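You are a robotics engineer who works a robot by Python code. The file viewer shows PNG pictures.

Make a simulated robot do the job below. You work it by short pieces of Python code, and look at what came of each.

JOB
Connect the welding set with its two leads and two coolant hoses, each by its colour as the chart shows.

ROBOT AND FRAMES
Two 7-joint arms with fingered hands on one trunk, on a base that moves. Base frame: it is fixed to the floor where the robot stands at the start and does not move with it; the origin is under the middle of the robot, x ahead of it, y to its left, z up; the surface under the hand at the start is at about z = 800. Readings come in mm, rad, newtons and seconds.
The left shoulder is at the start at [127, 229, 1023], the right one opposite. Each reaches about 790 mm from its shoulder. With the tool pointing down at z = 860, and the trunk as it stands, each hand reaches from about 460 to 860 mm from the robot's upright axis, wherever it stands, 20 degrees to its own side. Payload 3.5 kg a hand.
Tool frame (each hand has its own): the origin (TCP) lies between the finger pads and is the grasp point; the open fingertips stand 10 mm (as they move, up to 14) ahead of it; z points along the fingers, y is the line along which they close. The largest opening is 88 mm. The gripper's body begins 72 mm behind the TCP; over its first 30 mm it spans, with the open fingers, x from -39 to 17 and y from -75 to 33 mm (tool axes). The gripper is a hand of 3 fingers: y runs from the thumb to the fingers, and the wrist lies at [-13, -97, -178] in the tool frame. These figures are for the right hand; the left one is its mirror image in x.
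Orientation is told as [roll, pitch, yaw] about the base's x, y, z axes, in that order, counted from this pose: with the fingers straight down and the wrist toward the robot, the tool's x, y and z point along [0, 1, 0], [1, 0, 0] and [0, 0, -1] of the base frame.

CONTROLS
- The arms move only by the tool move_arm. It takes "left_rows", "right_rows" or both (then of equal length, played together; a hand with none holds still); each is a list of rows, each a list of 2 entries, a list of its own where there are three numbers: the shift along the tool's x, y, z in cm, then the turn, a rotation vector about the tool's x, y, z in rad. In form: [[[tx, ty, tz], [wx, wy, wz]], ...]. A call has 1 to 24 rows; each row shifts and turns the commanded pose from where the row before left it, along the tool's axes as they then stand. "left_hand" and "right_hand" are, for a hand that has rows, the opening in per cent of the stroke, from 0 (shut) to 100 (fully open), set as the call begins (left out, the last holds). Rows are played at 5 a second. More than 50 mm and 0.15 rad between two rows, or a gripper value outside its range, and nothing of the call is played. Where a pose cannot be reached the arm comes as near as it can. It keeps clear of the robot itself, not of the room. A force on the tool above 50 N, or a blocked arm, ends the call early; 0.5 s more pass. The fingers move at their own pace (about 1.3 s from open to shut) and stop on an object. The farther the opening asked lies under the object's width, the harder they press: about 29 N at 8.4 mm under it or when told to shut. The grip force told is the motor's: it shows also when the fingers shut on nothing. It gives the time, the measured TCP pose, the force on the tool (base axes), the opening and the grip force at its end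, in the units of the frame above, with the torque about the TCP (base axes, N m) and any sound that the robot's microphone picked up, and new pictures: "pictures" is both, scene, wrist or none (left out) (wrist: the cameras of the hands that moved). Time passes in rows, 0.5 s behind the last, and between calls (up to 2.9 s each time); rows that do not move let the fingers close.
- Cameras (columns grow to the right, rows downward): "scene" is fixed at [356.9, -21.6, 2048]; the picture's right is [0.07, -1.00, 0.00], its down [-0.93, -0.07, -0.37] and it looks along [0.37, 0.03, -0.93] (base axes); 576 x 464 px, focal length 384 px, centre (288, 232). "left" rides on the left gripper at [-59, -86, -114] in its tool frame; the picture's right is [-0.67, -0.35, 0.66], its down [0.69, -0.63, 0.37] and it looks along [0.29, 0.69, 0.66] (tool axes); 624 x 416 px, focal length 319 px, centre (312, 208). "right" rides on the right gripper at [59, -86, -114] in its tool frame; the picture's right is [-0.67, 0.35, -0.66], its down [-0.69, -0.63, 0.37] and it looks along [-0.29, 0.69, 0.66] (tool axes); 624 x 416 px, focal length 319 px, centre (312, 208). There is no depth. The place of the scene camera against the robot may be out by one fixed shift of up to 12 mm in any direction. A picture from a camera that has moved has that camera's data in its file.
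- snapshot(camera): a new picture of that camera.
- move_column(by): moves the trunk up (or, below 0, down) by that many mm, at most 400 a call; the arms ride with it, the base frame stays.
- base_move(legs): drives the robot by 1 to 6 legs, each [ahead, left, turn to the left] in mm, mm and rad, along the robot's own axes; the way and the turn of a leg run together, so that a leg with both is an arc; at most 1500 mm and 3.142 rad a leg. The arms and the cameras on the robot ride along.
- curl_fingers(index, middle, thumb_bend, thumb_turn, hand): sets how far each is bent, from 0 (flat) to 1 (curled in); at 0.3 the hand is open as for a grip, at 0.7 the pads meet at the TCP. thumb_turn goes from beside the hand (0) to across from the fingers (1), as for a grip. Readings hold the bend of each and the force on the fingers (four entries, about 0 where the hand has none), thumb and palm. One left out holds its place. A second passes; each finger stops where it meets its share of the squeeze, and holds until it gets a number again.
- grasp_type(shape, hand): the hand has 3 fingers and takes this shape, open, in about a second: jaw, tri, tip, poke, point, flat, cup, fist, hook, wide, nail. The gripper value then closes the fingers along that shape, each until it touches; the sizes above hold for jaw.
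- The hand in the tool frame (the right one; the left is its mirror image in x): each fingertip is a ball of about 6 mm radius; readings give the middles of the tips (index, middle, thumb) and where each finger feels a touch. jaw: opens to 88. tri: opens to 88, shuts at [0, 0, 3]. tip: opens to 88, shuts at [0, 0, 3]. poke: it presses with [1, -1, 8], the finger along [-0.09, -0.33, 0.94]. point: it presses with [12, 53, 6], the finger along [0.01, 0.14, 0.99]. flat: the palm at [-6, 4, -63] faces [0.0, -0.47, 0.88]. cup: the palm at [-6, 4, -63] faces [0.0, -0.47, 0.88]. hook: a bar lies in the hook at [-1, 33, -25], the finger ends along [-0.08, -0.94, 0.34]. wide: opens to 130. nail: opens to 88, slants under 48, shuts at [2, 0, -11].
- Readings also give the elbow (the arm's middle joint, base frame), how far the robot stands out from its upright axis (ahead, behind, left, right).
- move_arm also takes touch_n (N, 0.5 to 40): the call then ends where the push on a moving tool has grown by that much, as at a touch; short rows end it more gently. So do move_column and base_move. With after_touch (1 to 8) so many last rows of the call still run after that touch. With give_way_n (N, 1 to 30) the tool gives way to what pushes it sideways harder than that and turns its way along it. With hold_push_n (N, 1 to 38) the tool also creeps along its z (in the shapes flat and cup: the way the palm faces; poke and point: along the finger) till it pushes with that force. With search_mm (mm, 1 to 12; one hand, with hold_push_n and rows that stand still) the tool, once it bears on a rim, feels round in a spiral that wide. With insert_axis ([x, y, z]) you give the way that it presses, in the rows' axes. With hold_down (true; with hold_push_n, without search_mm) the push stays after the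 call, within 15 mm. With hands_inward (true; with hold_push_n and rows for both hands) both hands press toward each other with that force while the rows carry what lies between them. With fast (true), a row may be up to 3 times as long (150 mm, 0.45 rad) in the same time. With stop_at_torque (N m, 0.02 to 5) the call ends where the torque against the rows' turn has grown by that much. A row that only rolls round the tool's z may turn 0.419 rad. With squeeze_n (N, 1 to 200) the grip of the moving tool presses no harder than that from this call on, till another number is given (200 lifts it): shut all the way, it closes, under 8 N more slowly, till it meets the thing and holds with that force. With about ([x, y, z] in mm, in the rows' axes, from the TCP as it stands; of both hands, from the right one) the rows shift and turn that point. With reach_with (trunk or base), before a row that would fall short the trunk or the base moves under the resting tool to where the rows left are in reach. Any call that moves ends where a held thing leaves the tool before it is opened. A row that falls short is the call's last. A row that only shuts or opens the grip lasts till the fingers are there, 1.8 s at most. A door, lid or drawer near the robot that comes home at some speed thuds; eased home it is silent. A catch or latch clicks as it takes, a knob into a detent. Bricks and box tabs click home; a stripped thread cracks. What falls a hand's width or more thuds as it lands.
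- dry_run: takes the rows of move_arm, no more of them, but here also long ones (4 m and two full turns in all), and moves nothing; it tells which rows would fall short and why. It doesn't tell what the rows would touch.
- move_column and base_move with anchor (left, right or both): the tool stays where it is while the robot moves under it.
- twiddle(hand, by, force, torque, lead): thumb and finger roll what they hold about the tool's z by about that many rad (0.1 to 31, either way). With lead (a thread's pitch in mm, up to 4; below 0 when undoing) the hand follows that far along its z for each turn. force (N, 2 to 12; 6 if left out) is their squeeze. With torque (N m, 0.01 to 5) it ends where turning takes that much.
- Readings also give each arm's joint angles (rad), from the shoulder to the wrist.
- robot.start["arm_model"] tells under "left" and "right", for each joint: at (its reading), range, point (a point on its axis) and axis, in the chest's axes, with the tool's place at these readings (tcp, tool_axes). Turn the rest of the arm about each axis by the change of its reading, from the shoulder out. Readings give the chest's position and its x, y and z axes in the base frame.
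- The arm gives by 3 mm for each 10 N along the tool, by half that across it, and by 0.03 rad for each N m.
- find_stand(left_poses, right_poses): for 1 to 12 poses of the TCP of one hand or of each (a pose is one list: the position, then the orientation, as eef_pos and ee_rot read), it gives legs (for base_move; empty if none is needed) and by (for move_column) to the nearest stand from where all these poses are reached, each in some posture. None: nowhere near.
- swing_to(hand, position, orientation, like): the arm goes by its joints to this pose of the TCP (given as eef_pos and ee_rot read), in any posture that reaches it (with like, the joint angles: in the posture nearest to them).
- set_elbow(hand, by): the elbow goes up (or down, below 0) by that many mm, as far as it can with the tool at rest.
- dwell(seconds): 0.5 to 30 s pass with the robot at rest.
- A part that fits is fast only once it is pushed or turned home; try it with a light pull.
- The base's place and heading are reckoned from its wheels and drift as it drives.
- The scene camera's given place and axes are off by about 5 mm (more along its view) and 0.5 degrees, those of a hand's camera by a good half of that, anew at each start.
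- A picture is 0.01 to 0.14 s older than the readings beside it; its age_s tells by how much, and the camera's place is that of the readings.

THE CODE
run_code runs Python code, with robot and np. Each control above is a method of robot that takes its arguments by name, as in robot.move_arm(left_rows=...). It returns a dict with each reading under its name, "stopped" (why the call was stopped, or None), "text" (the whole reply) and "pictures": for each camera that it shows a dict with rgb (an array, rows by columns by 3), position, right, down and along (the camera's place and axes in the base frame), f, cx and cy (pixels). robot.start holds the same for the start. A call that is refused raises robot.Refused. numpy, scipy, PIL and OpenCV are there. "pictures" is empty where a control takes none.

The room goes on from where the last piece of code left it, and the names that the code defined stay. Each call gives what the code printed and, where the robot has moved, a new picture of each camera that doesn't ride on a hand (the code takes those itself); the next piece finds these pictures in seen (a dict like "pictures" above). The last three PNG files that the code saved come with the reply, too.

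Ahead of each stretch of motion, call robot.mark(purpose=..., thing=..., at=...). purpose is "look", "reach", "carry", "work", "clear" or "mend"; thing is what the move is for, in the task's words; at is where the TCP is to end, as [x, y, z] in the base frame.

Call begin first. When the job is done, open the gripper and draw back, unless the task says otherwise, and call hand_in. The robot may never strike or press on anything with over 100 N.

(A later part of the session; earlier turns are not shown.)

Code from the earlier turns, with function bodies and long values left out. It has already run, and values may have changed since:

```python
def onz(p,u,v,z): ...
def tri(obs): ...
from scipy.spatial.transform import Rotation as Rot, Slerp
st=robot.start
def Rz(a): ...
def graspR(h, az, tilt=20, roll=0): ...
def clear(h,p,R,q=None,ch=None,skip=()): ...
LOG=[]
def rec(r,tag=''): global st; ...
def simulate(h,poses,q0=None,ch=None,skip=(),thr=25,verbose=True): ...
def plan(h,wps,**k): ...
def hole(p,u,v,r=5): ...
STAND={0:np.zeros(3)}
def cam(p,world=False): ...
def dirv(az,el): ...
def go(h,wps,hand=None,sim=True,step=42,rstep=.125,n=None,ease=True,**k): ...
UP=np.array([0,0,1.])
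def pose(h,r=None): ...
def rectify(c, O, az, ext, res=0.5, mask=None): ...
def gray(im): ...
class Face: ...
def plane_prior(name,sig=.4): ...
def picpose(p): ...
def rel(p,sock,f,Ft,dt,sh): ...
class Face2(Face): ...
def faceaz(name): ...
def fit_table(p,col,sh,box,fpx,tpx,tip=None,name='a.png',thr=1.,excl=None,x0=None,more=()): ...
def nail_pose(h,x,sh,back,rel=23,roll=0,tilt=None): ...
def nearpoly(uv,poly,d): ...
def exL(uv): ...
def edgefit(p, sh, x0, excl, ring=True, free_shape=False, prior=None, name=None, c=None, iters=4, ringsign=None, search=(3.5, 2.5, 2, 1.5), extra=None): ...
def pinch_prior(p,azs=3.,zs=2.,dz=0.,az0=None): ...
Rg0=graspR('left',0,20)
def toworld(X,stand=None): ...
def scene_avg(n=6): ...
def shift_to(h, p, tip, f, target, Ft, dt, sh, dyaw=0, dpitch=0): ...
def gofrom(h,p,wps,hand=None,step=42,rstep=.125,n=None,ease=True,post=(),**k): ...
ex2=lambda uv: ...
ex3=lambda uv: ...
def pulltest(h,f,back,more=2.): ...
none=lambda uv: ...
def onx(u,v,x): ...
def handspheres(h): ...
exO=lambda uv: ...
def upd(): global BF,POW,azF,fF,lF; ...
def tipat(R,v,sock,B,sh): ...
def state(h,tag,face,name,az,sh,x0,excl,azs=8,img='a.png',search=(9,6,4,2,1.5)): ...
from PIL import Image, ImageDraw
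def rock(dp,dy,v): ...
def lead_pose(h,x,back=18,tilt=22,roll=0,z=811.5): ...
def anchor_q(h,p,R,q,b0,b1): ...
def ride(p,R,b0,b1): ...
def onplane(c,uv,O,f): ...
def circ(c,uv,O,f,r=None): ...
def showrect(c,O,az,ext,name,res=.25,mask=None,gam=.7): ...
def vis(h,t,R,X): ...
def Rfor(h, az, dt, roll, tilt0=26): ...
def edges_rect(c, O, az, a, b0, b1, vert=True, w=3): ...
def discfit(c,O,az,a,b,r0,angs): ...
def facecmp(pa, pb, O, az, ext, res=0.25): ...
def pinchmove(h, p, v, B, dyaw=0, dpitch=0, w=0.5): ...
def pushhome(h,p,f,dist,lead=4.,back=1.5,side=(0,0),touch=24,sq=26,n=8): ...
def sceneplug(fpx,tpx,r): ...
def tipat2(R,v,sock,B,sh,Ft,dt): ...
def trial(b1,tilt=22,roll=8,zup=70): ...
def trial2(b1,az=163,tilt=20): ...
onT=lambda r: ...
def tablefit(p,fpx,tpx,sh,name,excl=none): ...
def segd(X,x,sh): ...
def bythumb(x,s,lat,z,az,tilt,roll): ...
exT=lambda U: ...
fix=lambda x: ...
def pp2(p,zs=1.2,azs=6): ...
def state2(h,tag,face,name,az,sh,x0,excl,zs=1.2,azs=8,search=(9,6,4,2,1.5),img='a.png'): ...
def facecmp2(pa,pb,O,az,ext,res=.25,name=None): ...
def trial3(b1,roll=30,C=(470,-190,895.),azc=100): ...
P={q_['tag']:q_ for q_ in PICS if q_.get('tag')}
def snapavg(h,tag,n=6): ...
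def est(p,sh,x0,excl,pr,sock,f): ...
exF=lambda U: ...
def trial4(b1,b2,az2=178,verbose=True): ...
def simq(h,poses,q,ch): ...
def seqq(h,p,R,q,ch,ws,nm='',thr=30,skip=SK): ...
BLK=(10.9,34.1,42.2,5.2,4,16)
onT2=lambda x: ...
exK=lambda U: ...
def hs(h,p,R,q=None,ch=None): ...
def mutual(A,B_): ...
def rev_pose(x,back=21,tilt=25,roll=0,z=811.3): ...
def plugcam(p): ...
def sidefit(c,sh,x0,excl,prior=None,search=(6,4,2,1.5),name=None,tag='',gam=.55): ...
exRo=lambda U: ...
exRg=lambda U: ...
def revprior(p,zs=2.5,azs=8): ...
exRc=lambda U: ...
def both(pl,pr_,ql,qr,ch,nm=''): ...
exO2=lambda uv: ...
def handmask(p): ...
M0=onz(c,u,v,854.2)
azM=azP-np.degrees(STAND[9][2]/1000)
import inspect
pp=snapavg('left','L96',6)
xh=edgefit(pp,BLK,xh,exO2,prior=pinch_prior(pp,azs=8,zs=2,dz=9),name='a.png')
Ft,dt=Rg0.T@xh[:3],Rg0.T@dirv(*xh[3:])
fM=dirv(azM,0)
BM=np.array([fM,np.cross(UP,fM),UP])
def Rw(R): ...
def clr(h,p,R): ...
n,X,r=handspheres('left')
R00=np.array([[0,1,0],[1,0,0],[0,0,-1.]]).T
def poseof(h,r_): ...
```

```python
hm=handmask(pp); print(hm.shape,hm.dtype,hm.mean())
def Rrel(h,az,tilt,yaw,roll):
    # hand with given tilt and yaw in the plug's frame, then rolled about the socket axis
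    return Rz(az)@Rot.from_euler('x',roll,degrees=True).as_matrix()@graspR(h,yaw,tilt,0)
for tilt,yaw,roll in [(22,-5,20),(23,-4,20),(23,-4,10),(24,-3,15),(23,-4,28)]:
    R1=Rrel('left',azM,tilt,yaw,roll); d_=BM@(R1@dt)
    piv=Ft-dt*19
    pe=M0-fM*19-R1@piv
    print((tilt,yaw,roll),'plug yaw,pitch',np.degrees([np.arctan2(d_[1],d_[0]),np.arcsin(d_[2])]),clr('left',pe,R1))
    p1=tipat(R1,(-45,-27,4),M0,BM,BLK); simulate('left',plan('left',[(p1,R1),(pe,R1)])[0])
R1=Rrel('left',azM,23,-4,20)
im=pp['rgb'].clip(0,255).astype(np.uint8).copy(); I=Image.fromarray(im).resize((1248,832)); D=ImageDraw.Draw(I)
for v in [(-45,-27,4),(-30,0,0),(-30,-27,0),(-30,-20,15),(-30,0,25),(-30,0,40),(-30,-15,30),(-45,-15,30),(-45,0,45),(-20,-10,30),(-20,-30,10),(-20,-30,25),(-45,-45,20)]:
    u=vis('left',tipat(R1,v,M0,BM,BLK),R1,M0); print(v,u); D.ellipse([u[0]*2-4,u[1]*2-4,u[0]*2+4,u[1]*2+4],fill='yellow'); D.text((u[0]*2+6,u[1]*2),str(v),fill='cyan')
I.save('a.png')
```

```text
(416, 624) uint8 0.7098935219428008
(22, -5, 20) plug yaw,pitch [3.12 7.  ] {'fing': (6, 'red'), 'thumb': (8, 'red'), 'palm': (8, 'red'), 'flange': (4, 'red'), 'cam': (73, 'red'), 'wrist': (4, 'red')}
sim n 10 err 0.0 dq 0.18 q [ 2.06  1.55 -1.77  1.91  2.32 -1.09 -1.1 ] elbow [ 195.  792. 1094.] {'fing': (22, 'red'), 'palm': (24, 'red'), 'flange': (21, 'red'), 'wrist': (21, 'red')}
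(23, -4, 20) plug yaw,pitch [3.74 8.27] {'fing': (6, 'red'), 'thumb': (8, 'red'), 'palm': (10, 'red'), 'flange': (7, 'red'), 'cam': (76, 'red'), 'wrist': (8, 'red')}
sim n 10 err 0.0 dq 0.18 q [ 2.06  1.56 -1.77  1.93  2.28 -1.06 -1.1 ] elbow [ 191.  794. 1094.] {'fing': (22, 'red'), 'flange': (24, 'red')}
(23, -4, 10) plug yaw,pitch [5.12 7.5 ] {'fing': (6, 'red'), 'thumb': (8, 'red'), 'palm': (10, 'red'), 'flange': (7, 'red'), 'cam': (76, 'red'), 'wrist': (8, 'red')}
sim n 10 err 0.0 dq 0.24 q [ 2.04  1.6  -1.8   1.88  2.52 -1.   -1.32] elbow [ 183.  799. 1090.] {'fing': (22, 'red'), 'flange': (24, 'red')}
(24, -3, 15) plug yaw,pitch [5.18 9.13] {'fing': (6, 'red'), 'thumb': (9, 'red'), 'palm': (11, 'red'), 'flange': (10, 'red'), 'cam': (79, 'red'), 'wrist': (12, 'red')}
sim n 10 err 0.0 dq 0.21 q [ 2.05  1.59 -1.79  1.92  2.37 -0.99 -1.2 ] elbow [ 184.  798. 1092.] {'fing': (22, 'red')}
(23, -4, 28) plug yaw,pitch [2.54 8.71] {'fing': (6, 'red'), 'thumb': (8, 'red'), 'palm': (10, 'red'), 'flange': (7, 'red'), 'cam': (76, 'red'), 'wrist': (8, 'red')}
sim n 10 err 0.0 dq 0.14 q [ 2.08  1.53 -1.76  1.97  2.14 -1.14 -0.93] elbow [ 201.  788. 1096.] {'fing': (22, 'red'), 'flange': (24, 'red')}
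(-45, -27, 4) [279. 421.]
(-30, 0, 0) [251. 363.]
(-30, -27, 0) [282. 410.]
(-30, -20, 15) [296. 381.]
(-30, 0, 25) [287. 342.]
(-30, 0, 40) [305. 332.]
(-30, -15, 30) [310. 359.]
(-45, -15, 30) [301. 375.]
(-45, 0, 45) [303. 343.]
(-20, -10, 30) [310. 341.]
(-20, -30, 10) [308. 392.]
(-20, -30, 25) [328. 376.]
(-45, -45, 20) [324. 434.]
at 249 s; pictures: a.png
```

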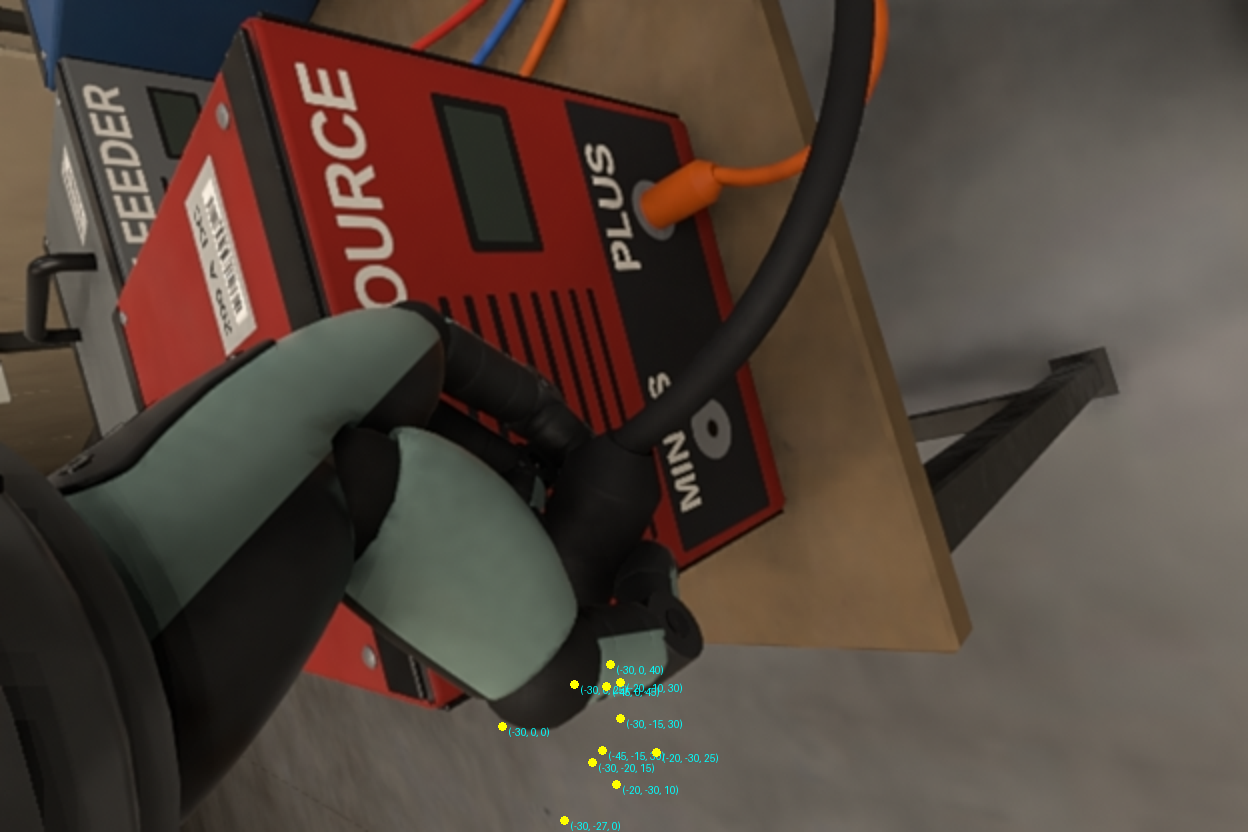

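```python
R1=Rrel('left',azM,22,-5,20)
p1=tipat(R1,(-34,-6,4),M0,BM,BLK); print(p1,vis('left',p1,R1,M0))
poses,rows=plan('left',[(p1,R1)])
print([min(v[0] for v in clr('left',a,b).values()) for a,b in poses])
robot.mark(purpose='carry',thing='black lead plug to MINUS',at=[float(x) for x in p1])
r=go('left',[(p1,R1)])
pp=snapavg('left','L97',6)
xh2=edgefit(pp,BLK,xh,exO2,prior=pinch_prior(pp,azs=8,zs=2,dz=9),name='a.png',search=(6,4,2,1.5))
Image.fromarray(pp['rgb'].clip(0,255).astype(np.uint8)).resize((1248,832),Image.LANCZOS).save('b.png')
```

```text
[419.72 595.6  835.28] [261. 375.]
[62, 61, 61, 61, 61, 59, 57, 54]
sim n 8 err 0.0 dq 0.19 q [ 2.08  1.69 -1.78  2.12  2.24 -1.08 -1.02] elbow [ 157.  808. 1094.] {}
t 250.7 stopped None | pos [419.2, 592.2, 836.8] rot [0.35, 0.345, -1.809] F [0.2, -0.7, -0.9] T [0.0, 0.04, 0.1] gap 3.2 grip 19.4
  tips [[-4.2, 4.3, -11.4], [6.3, -2.4, -52.5], [-2.3, -13.7, -11.3]] ff [12.1, 19.6, 0.1, 0.0, 18.9, 0.0] q [2.053, 1.698, -1.747, 2.128, 2.239, -1.086, -1.011] elbow [151.1, 806.2, 1097.1] chest [9.1, 299.1, 1002.4]
  extra {'left_touch': [[-3.1, 2.3, -12.3], [6.0, -0.9, -29.1], [-2.2, -11.5, -12.9]], 'right_touch': [[2.1, 8.0, -9.1], None, [1.1, -13.3, -11.4]], "left joints allow a turn about the tool's z of": [3.491, -0.873]}
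  at [419.83 592.01 836.77] err [ 0.11 -3.59  1.49] [-0.15  0.12  0.18]
L97 x [12.38  9.03 19.25 12.44  1.27] sd [0.39 0.82 0.67 1.16 0.93] cost 5.0 n 37 tip [28.   12.48 19.61]
at 251 s; pictures: scene, a.png, b.png
```

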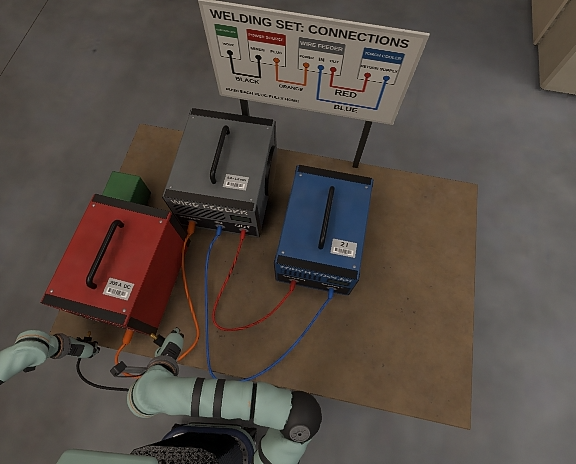

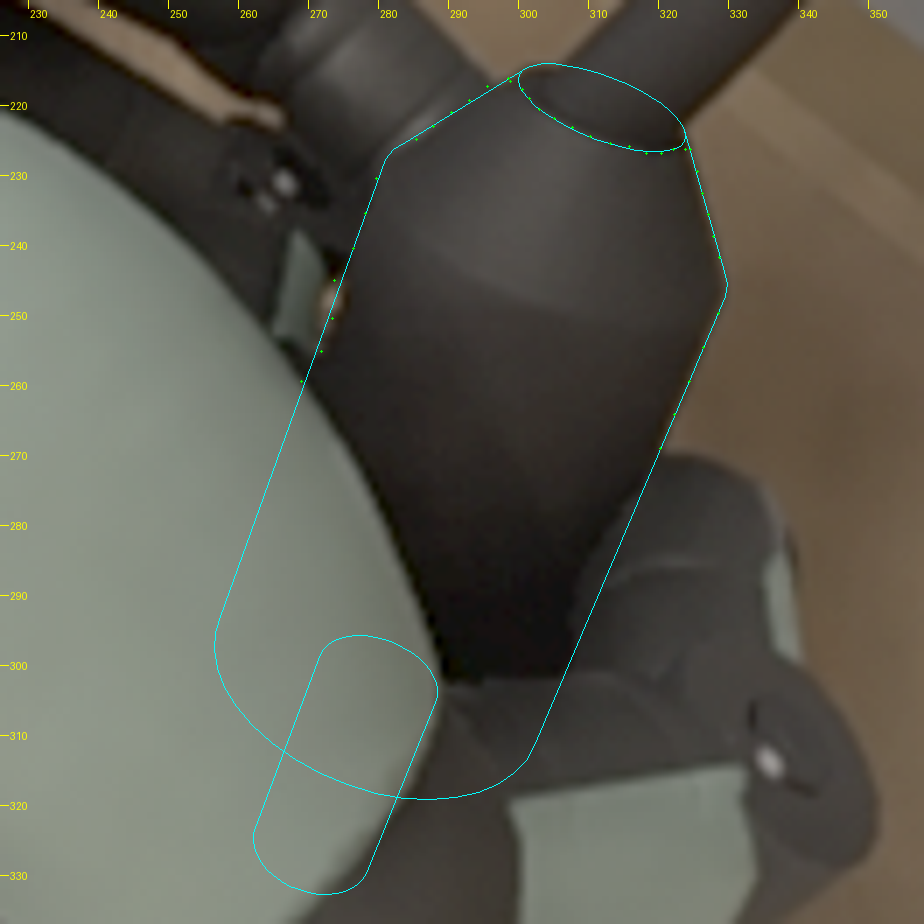

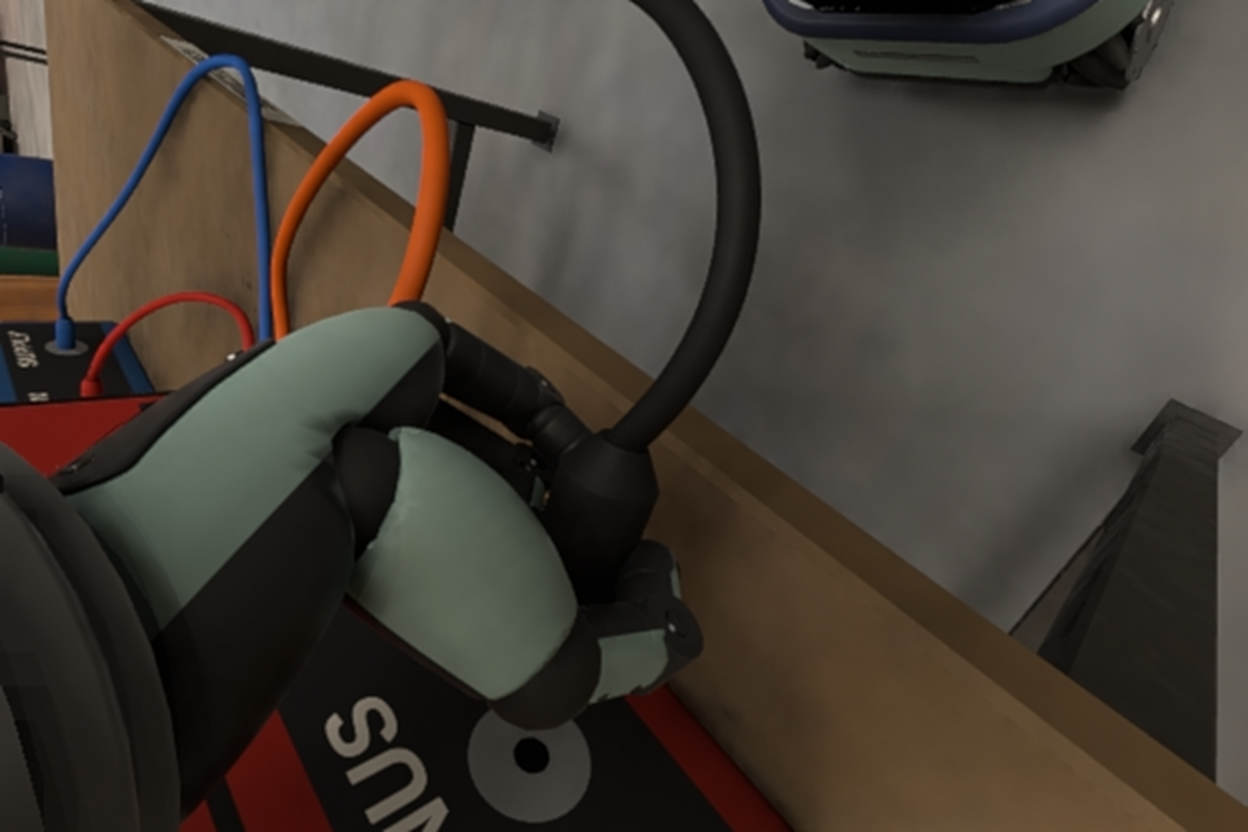

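```python
def touch_prior(h,sd=.6,azs=15):
    T=np.array([t_ for t_ in st[h+'_touch'] if t_ is not None])@Rg0.T
    def g(x):
        d=dirv(x[3],x[4]); v=T-x[:3]; v=v-np.outer(v@d,d); return np.r_[(np.linalg.norm(v,axis=1)-10.75)/sd,(x[3]-8)/azs,x[4]/25]
    return g
xa=edgefit(pp,BLK,xh2,exO2,prior=touch_prior('left'),name='a.png',search=(3,2,1.5))
print(touch_prior('left')(xa))
hu=hole(pp,266,378,r=9); print(hu)
c=cam(pp)
print('onz',onz(c,*hu[:2],854.2))
O=M0
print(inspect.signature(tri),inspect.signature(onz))
for pic in (P.get('L96'),pp):
    if pic is None: continue
    try: print(discfit(cam(pic),M0,azM,0,0,15.5,np.r_[-170:-10:10,10:60:10]))
    except Exception as e: print(e)
showrect(cam(pp),M0,azM,(-40,40,-40,40),'b.png',.1)
```

```text
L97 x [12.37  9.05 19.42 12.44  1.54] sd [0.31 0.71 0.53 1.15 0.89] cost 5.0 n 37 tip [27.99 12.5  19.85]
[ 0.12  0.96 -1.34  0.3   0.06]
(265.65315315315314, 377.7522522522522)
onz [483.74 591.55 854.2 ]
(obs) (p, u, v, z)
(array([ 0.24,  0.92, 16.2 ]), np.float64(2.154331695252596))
at 251 s; pictures: a.png, b.png
```

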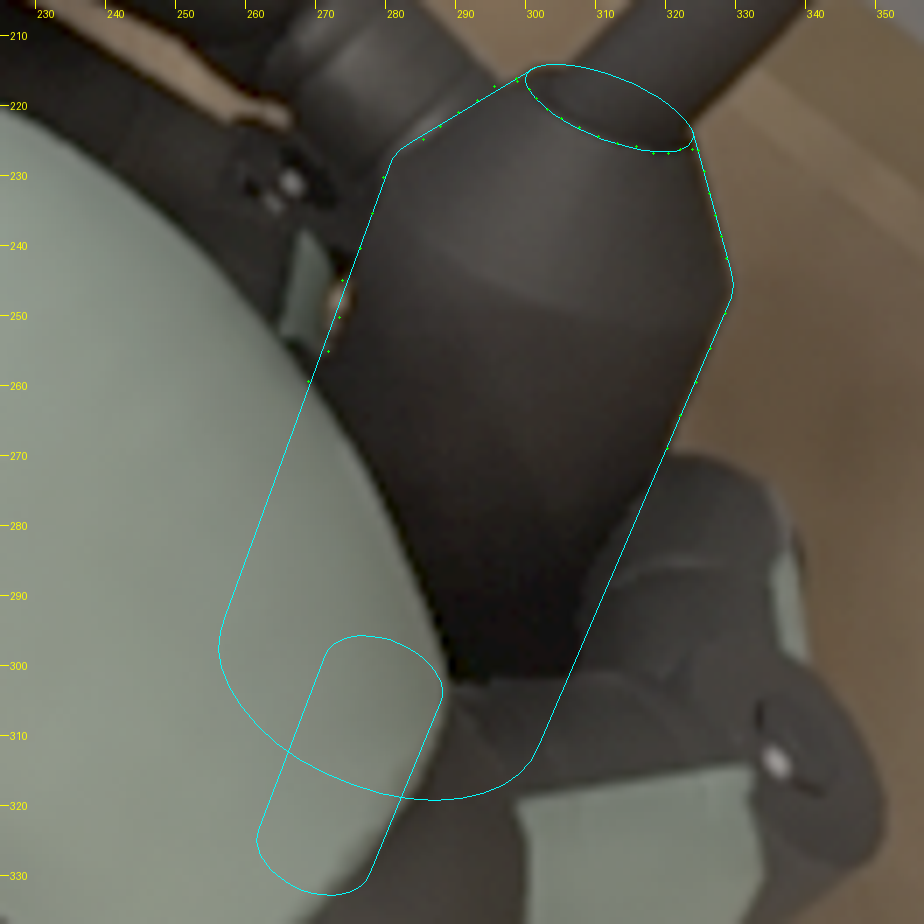

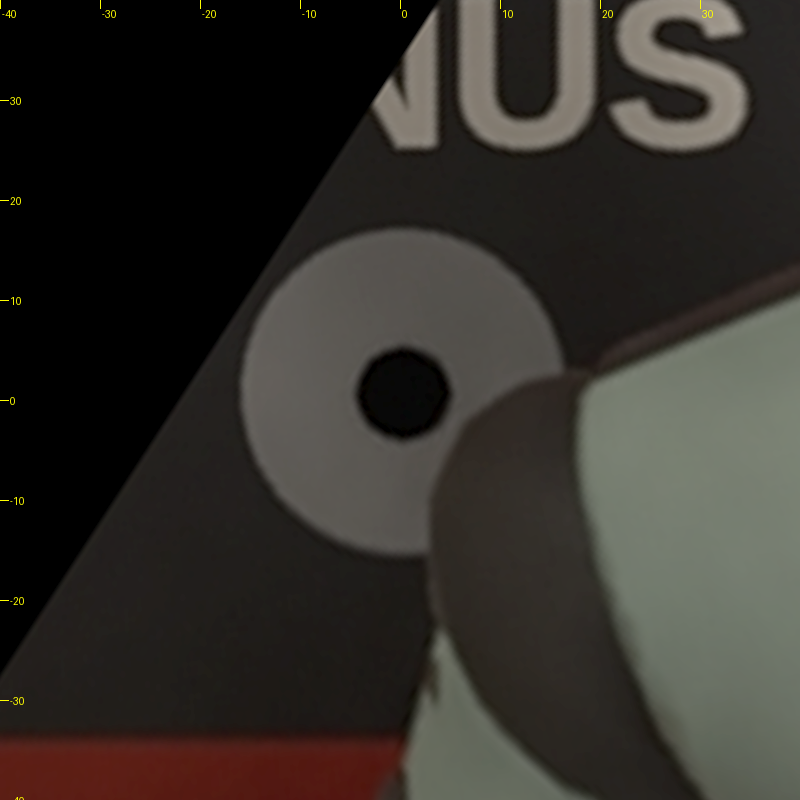

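```python
M1=np.array([483.5,591.75,854.3]); xh=xa
Ft,dt=Rg0.T@xh[:3],Rg0.T@dirv(*xh[3:])
tip=rel(pp,M1,fM,Ft,dt,BLK)
p2,R2=shift_to('left',pp,tip,fM,(-6,0,0),Ft,dt,BLK,dyaw=-2)
print(p2,clr('left',p2,R2),clr('left',p2+fM*14,R2))
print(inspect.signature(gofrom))
robot.mark(purpose='carry',thing='black lead plug to MINUS',at=[float(x) for x in p2])
r=gofrom('left',pp,[(p2,R2)],n=4,touch_n=4)
ppA=pp
pp=snapavg('left','L98',6)
xh=edgefit(pp,BLK,xh,exO2,prior=touch_prior('left'),name='a.png',search=(4,2,1.5))
Ft,dt=Rg0.T@xh[:3],Rg0.T@dirv(*xh[3:]); tip=rel(pp,M1,fM,Ft,dt,BLK)
print(facecmp2(ppA,pp,toworld(M1),azM+np.degrees(-.0203),(-40,50,-40,50),name='c.png'))
Image.fromarray(pp['rgb'].clip(0,255).astype(np.uint8)).resize((1248,832),Image.LANCZOS).save('b.png')
```

```text
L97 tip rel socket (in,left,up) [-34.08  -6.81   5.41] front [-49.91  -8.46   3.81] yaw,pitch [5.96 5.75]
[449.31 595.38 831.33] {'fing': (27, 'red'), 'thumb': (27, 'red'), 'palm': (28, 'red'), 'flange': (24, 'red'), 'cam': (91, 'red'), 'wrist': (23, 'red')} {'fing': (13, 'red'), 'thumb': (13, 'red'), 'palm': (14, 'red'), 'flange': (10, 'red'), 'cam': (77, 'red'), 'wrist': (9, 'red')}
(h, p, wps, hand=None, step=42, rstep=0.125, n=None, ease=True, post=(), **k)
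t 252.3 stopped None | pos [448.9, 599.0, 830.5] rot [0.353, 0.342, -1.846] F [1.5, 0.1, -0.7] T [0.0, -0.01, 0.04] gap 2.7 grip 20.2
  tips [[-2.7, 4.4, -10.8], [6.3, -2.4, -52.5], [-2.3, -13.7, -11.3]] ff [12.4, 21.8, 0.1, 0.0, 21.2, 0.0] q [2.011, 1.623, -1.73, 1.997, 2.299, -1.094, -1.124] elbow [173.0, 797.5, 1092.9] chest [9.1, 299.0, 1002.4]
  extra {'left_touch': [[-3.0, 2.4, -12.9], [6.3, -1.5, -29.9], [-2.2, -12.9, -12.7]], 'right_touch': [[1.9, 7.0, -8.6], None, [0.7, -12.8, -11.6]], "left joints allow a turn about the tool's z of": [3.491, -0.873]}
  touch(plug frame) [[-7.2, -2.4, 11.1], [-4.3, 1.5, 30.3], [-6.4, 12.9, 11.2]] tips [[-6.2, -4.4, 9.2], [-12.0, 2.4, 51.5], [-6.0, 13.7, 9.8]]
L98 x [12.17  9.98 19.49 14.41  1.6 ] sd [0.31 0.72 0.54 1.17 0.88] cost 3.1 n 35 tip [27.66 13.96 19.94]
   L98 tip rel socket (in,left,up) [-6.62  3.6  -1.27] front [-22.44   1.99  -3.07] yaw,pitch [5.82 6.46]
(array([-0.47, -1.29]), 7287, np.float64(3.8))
at 252 s; pictures: scene, a.png, c.png, b.png
```

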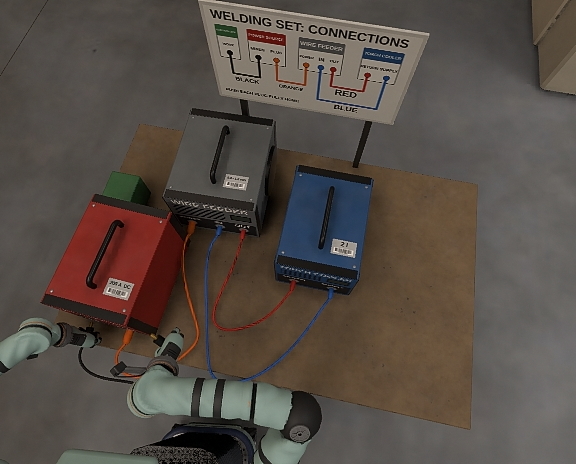

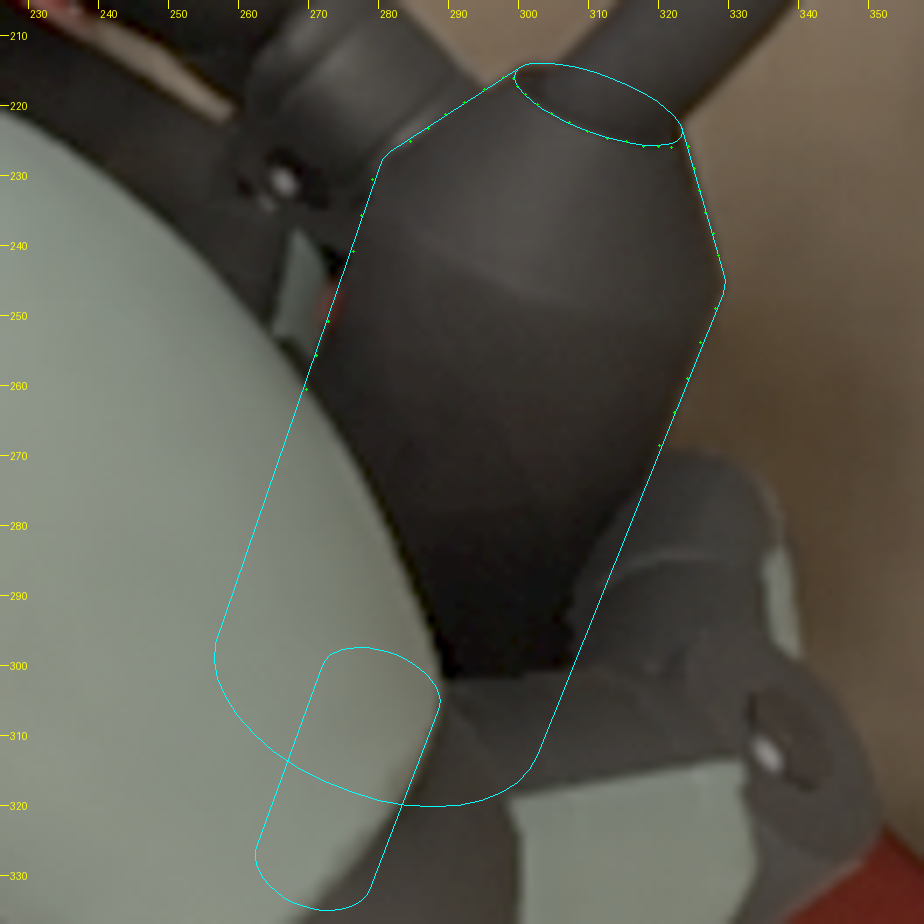

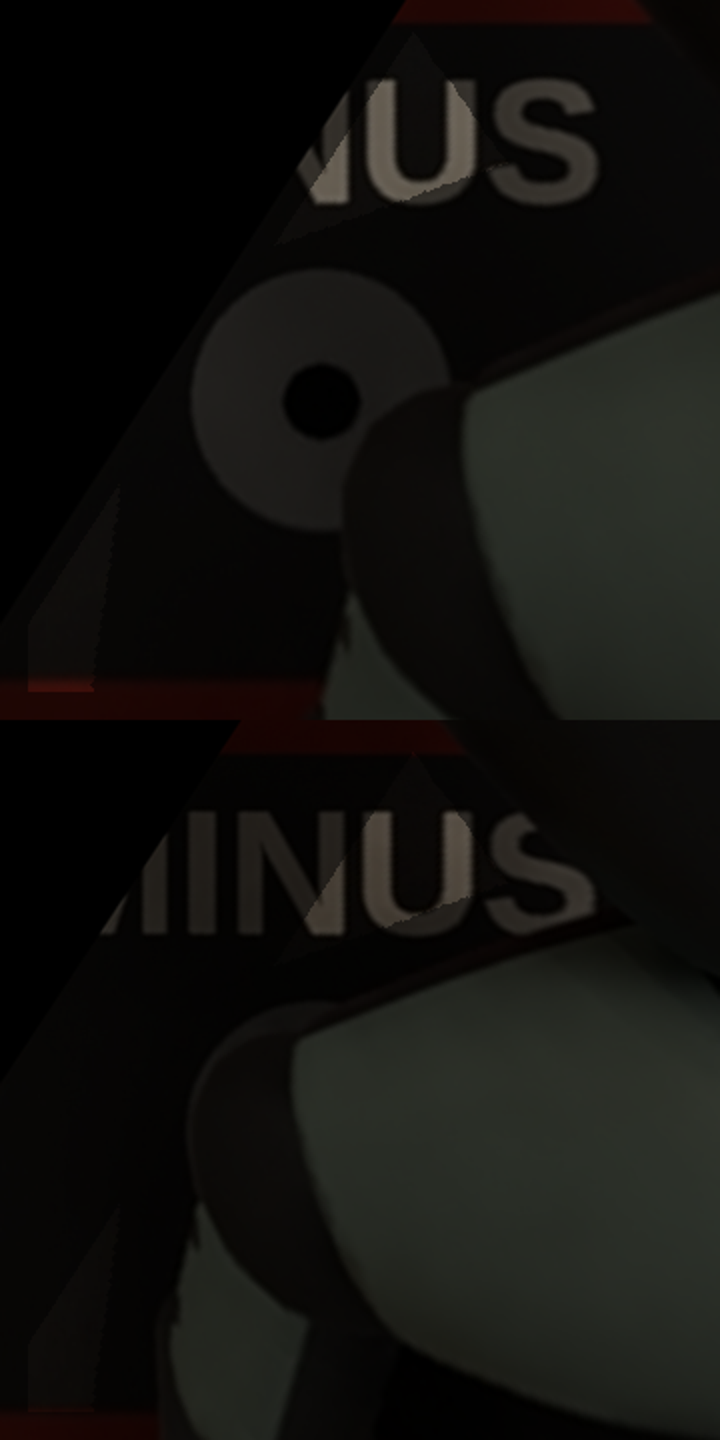

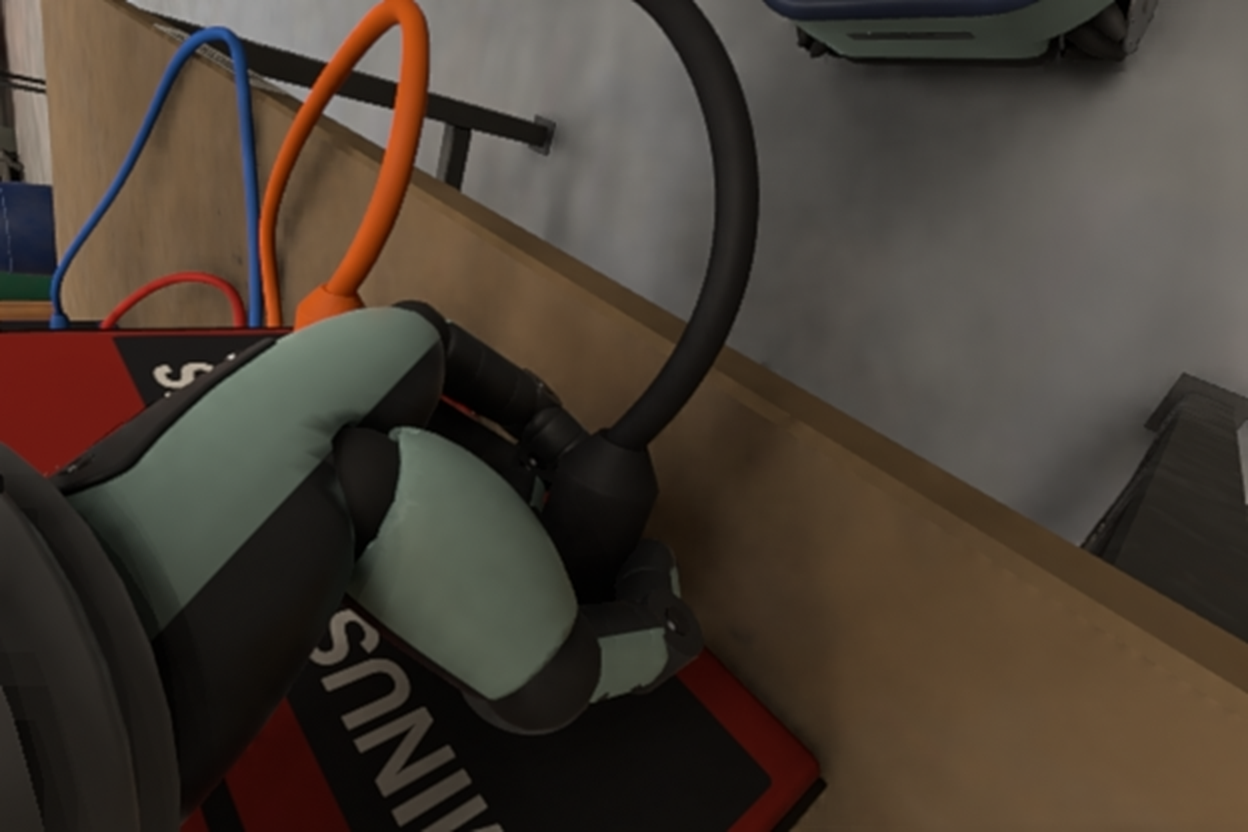

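```python
tipc=tip+np.array([0,-.3,.65])
p2,R2=shift_to('left',pp,tipc,fM,(-3,0,0),Ft,dt,BLK,dyaw=-1)
robot.mark(purpose='carry',thing='black lead plug to MINUS',at=[float(x) for x in p2])
r=gofrom('left',pp,[(p2,R2)],n=2,touch_n=4)
ppB=pp
pp=snapavg('left','L99',6)
xh=edgefit(pp,BLK,xh,exO2,prior=touch_prior('left'),name='a.png',search=(4,2,1.5))
Ft,dt=Rg0.T@xh[:3],Rg0.T@dirv(*xh[3:]); tip=rel(pp,M1,fM,Ft,dt,BLK)
print(facecmp2(ppA,pp,toworld(M1),azM+np.degrees(-.0203),(-40,50,-40,50)),facecmp2(ppB,pp,toworld(M1),azM+np.degrees(-.0203),(-40,50,-40,50)))
```

```text
t 253.0 stopped None | pos [451.3, 596.5, 829.8] rot [0.354, 0.347, -1.862] F [-0.5, 0.1, -1.2] T [0.01, 0.05, 0.09] gap 2.7 grip 19.9
  tips [[-2.7, 4.4, -10.8], [6.3, -2.4, -52.5], [-2.3, -13.7, -11.3]] ff [12.3, 21.8, 0.1, 0.1, 21.3, 0.0] q [2.011, 1.611, -1.724, 1.988, 2.3, -1.1, -1.138] elbow [178.5, 797.4, 1092.8] chest [9.1, 299.0, 1002.4]
  extra {'left_touch': [[-3.0, 2.4, -12.6], [6.2, -0.9, -29.2], [-1.9, -11.8, -12.5]], 'right_touch': [[2.2, 8.2, -8.9], None, [-0.7, -13.1, -11.0]], "left joints allow a turn about the tool's z of": [3.491, -0.873]}
  touch(plug frame) [[-7.1, -2.4, 10.8], [-4.2, 0.9, 29.6], [-6.1, 11.8, 11.1]] tips [[-6.2, -4.4, 9.2], [-12.0, 2.4, 51.5], [-6.0, 13.7, 9.8]]
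L99 x [12.32  9.49 19.39 13.68  1.54] sd [0.32 0.72 0.53 1.16 0.88] cost 3.0 n 34 tip [27.86 13.28 19.82]
   L99 tip rel socket (in,left,up) [-3.1   0.52 -0.01] front [-18.97  -0.6   -1.78] yaw,pitch [4.02 6.35]
(array([-0.78,  0.29]), 6763, np.float64(4.5)) (array([-0.22,  1.43]), 21864, np.float64(1.2))
at 253 s; pictures: scene, a.png
```

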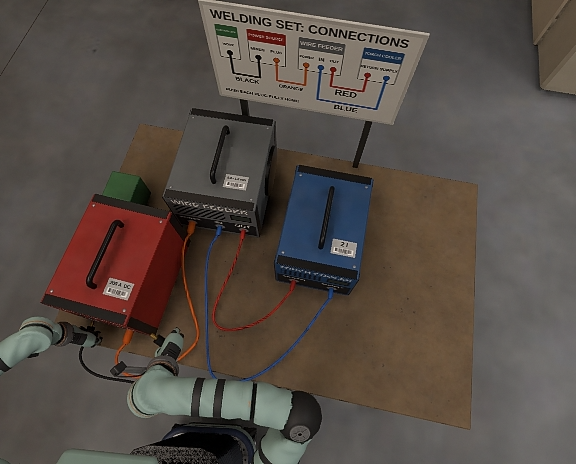

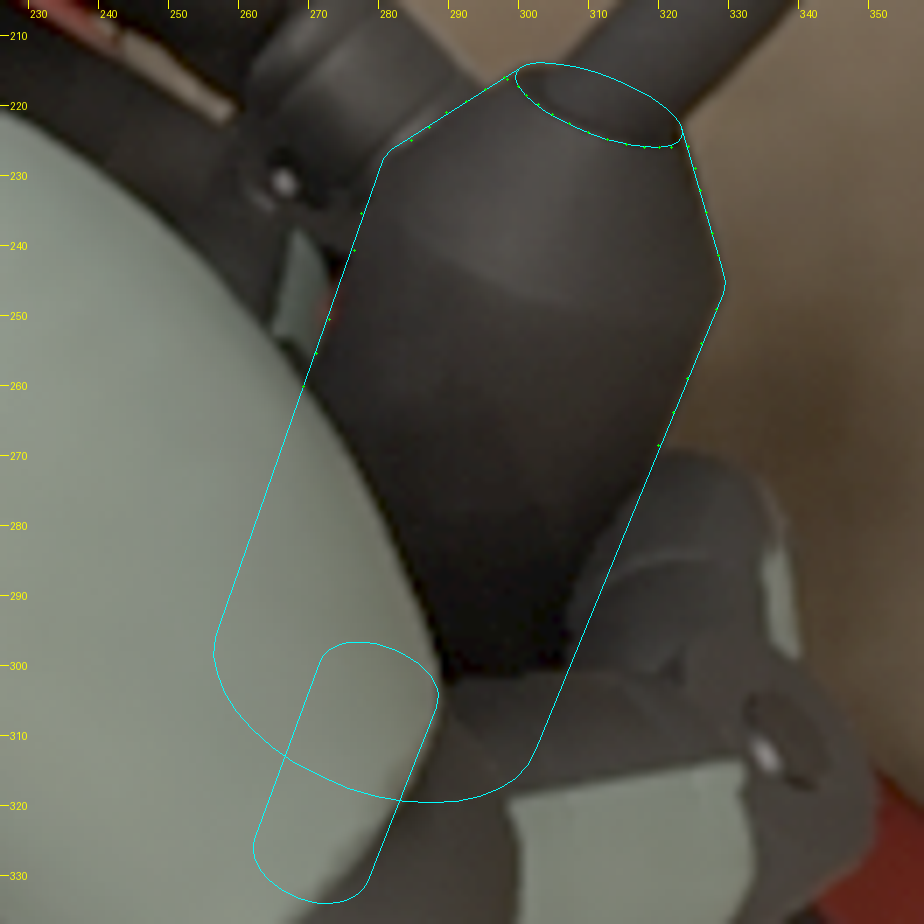

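```python
p2,R2=shift_to('left',pp,tip+np.array([0,-.4,-.2]),fM,(8,0,0),Ft,dt,BLK)
robot.mark(purpose='work',thing='black lead plug into MINUS',at=[float(x) for x in p2])
r=gofrom('left',pp,[(p2,R2)],n=5,ease=False,touch_n=4)
pp=snapavg('left','L100',6)
xh=edgefit(pp,BLK,xh,exO2,prior=touch_prior('left'),name='a.png',search=(4,2,1.5))
Ft,dt=Rg0.T@xh[:3],Rg0.T@dirv(*xh[3:]); tip=rel(pp,M1,fM,Ft,dt,BLK)
print(BM@np.array(st['left_wrist_force']))
print(facecmp2(ppA,pp,toworld(M1),azM+np.degrees(-.0203),(-40,50,-40,50)))
```

```text
t 254.7 stopped stopped in row 5 (left hand): the force on the tool changed by as much as was asked; the commanded pose now lies on the row's line, as far along as the tool got | pos [458.1, 594.8, 831.9] rot [0.354, 0.347, -1.862] F [-1.5, 1.8, -1.5] T [-0.01, 0.01, 0.05] gap 2.1 grip 20.1
  tips [[-2.7, 4.4, -10.8], [6.3, -2.4, -52.5], [-2.3, -13.7, -11.3]] ff [12.9, 23.4, 0.1, 0.0, 24.0, 0.0] q [2.005, 1.59, -1.717, 1.962, 2.307, -1.103, -1.141] elbow [182.7, 796.6, 1093.4] chest [8.7, 299.3, 1002.4]
  extra {'left_touch': [[-3.5, 2.3, -13.2], [6.1, -1.0, -29.5], [-1.7, -11.9, -13.5]], 'right_touch': [[2.4, 7.9, -8.8], None, [0.8, -14.2, -10.0]], "left joints allow a turn about the tool's z of": [3.491, -0.873], 'stopped in row 5 (left hand)': "the force on the tool changed by as much as was asked; the commanded pose now lies on the row's line, as far along as the tool got"}
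  touch(plug frame) [[-7.8, -2.3, 11.2], [-4.4, 1.0, 29.8], [-6.2, 11.9, 12.1]] tips [[-6.2, -4.4, 9.2], [-12.0, 2.4, 51.5], [-6.0, 13.7, 9.8]]
L100 x [11.82  9.88 19.93 13.97  1.47] sd [0.31 0.74 0.59 1.23 0.96] cost 6.8 n 35 tip [27.34 13.74 20.34]
   L100 tip rel socket (in,left,up) [3.54 0.52 1.82] front [-12.31  -0.71  -0.  ] yaw,pitch [4.44 6.53]
[-1.75  1.56 -1.5 ]
(array([-0.99,  1.08]), 6167, np.float64(6.9))
at 255 s; pictures: scene, a.png
```

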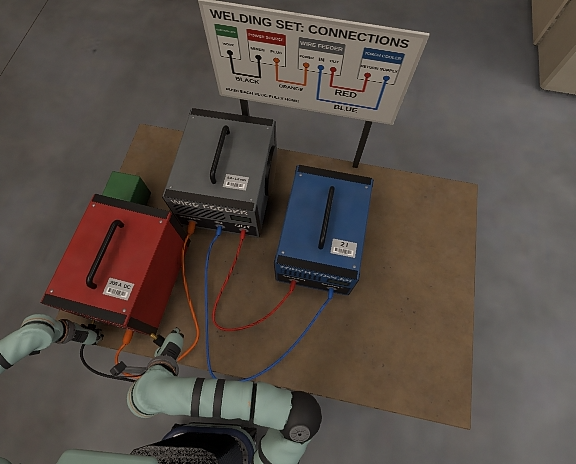

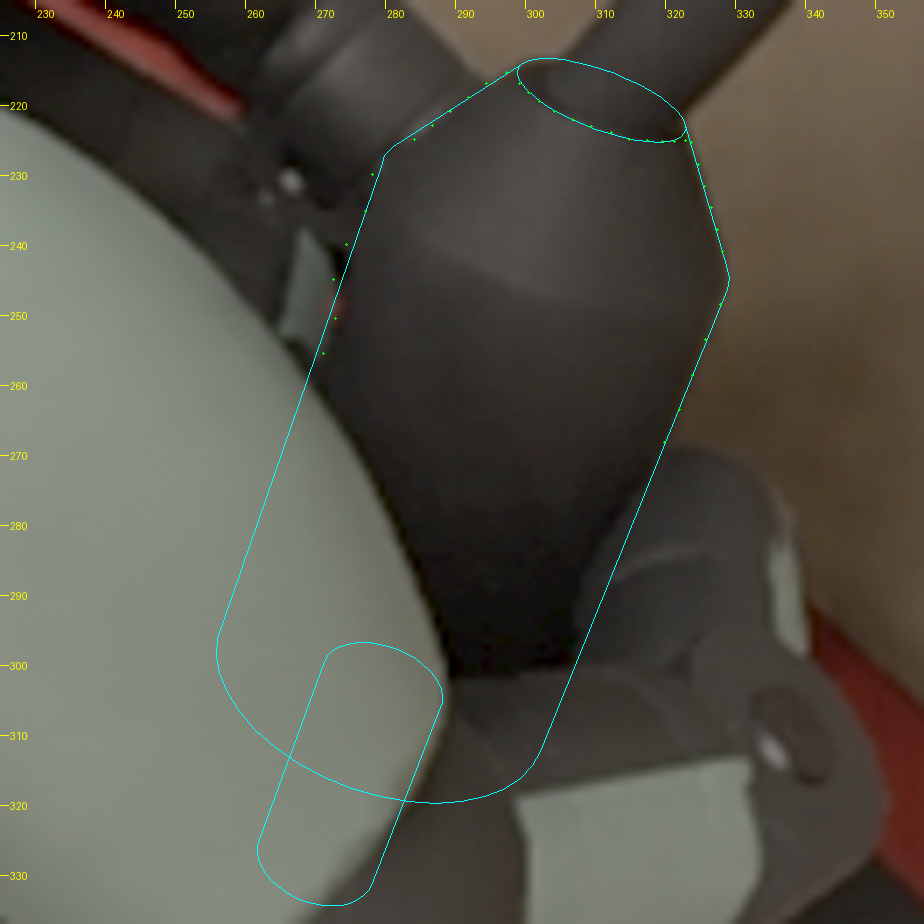

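```python
p2,R2=pinchmove('left',pp,(5,3.0,3.0),BM)
print(clr('left',p2,R2))
robot.mark(purpose='work',thing='black lead plug into MINUS',at=[float(x) for x in p2])
r=gofrom('left',pp,[(p2,R2)],n=4,ease=False,touch_n=9)
pp=snapavg('left','L101',6)
xh=edgefit(pp,BLK,xh,exO2,prior=touch_prior('left'),name='a.png',search=(6,4,2,1.5))
Ft,dt=Rg0.T@xh[:3],Rg0.T@dirv(*xh[3:]); tip=rel(pp,M1,fM,Ft,dt,BLK)
print(BM@np.array(st['left_wrist_force']))
print(facecmp2(ppB,pp,toworld(M1),azM+np.degrees(-.0203),(-40,50,-40,50)))
```

```text
{'fing': (13, 'red'), 'thumb': (11, 'red'), 'palm': (13, 'red'), 'flange': (9, 'red'), 'cam': (76, 'red'), 'wrist': (8, 'red')}
t 255.8 stopped None | pos [463.8, 597.0, 833.4] rot [0.354, 0.348, -1.864] F [-5.2, -0.9, -4.3] T [0.04, -0.06, 0.01] gap 2.0 grip 20.3
  tips [[-2.7, 4.4, -10.8], [7.4, -0.9, -52.4], [-2.3, -13.7, -11.3]] ff [13.9, 24.0, 0.0, 0.0, 23.6, 0.0] q [2.005, 1.581, -1.71, 1.936, 2.328, -1.122, -1.154] elbow [185.8, 793.0, 1091.1] chest [8.9, 298.9, 1002.3]
  extra {'left_touch': [[-3.0, 2.1, -13.2], [6.1, -0.1, -30.2], [-2.3, -12.3, -12.9]], 'right_touch': [[2.7, 7.8, -8.6], None, [0.9, -14.2, -10.0]], "left joints allow a turn about the tool's z of": [3.491, -0.873]}
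  touch(plug frame) [[-7.3, -2.1, 11.4], [-4.6, 0.1, 30.5], [-6.6, 12.3, 11.3]] tips [[-6.2, -4.4, 9.2], [-11.0, 0.9, 51.8], [-6.0, 13.7, 9.8]]
L101 x [11.98  8.17 19.05  8.56 -1.22] sd [0.34 0.68 0.51 1.02 0.8 ] cost 6.2 n 37 tip [27.8  10.55 18.71]
   L101 tip rel socket (in,left,up) [9.1  0.48 0.57] front [-6.89  0.45  0.  ] yaw,pitch [0.1  2.04]
[-5.01 -1.66 -4.3 ]
(array([-0.07,  0.91]), 11447, np.float64(5.2))
at 256 s; pictures: scene, a.png
```

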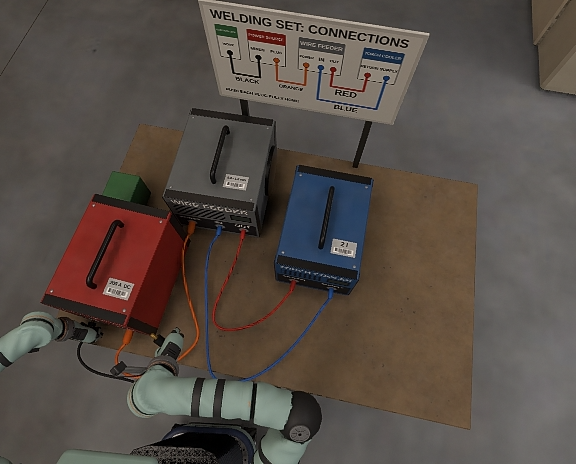

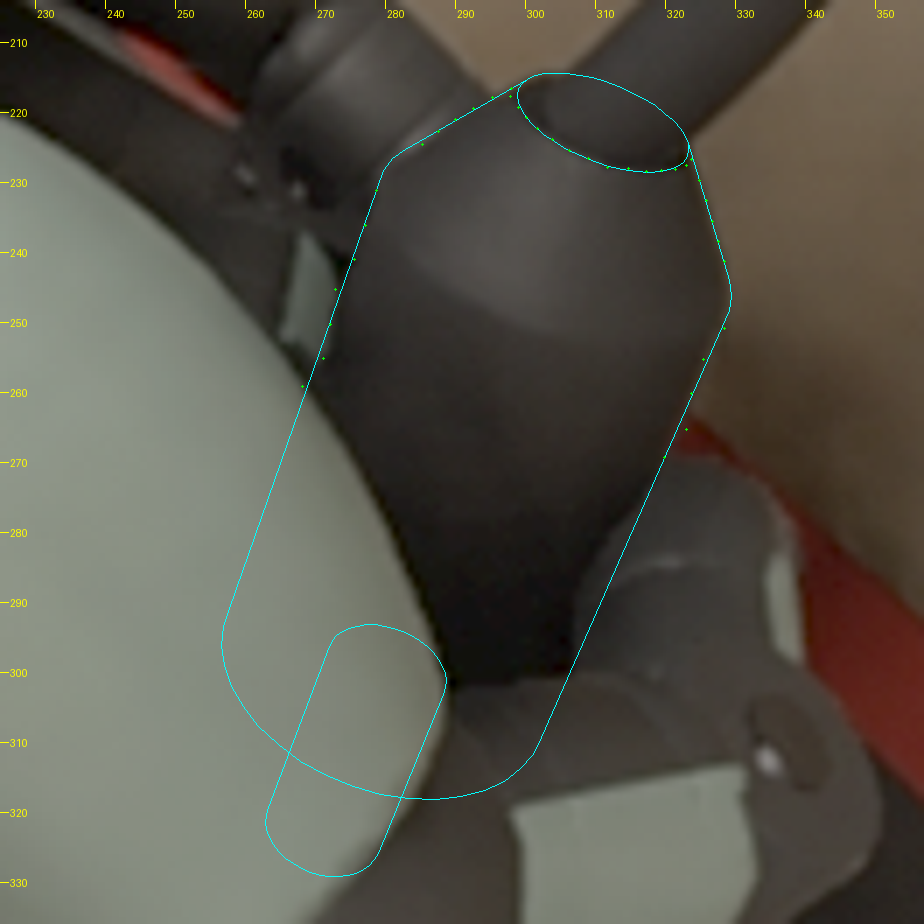

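```python
def pinch3(h,p,v,B,dyaw=0,dpitch=0,s=None,Ft=None,dt=None):
    t,R=picpose(p); piv=t+R@(Ft-dt*s); Q=Rot.from_rotvec(np.radians(UP*dyaw-B[1]*dpitch)).as_matrix()
    return piv+Q@(t-piv)+B.T@np.array(v,float),Q@R
p2,R2=pinch3('left',pp,(0,0,.3),BM,7,4,18.3,Ft,dt)
print(clr('left',p2,R2))
robot.mark(purpose='work',thing='black lead plug into MINUS',at=[float(x) for x in p2])
r=gofrom('left',pp,[(p2,R2)],n=3,touch_n=10)
pp=snapavg('left','L102',6)
x0=xh.copy(); x0[3]-=4;x0[4]-=4; x0[1]-=1.3; x0[2]-=1.2
xh=edgefit(pp,BLK,x0,exO2,prior=touch_prior('left'),name='a.png',search=(6,4,2,1.5))
Ft,dt=Rg0.T@xh[:3],Rg0.T@dirv(*xh[3:]); tip=rel(pp,M1,fM,Ft,dt,BLK)
print(BM@np.array(st['left_wrist_force']))
Image.fromarray(pp['rgb'].clip(0,255).astype(np.uint8)).resize((1248,832),Image.LANCZOS).save('b.png')
```

```text
{'fing': (9, 'red'), 'thumb': (15, 'red'), 'palm': (18, 'red'), 'flange': (19, 'red'), 'cam': (89, 'red'), 'wrist': (24, 'red')}
t 256.7 stopped None | pos [464.4, 597.7, 834.1] rot [0.42, 0.352, -1.724] F [-2.7, -2.3, -3.8] T [0.11, 0.03, -0.01] gap 1.6 grip 20.0
  tips [[-2.7, 4.4, -10.8], [7.4, -0.9, -52.4], [-1.9, -13.7, -10.9]] ff [14.1, 26.7, 0.0, 0.0, 25.0, 0.0] q [2.007, 1.618, -1.717, 2.011, 2.169, -1.009, -1.004] elbow [174.0, 799.0, 1092.2] chest [9.1, 299.1, 1002.3]
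  extra {'left_touch': [[-2.2, 2.0, -13.1], [6.1, -1.4, -29.6], [-0.8, -11.7, -11.5]], 'right_touch': [[2.0, 8.5, -8.7], None, [0.9, -13.4, -9.5]], "left joints allow a turn about the tool's z of": [3.665, -0.698]}
  touch(plug frame) [[-6.5, -2.0, 11.6], [-4.4, 1.4, 29.9], [-4.7, 11.7, 10.5]] tips [[-6.2, -4.4, 9.2], [-11.0, 0.9, 51.8], [-5.5, 13.7, 9.6]]
L102 x [12.54  6.08 18.6   2.1  -2.19] sd [0.38 0.66 0.52 0.96 0.8 ] cost 5.4 n 33 tip [28.52  6.67 17.98]
   L102 tip rel socket (in,left,up) [7.49 2.13 1.13] front [-8.49  1.81  0.43] yaw,pitch [1.15 2.53]
[-2.33 -2.68 -3.8 ]
at 257 s; pictures: scene, a.png, b.png
```

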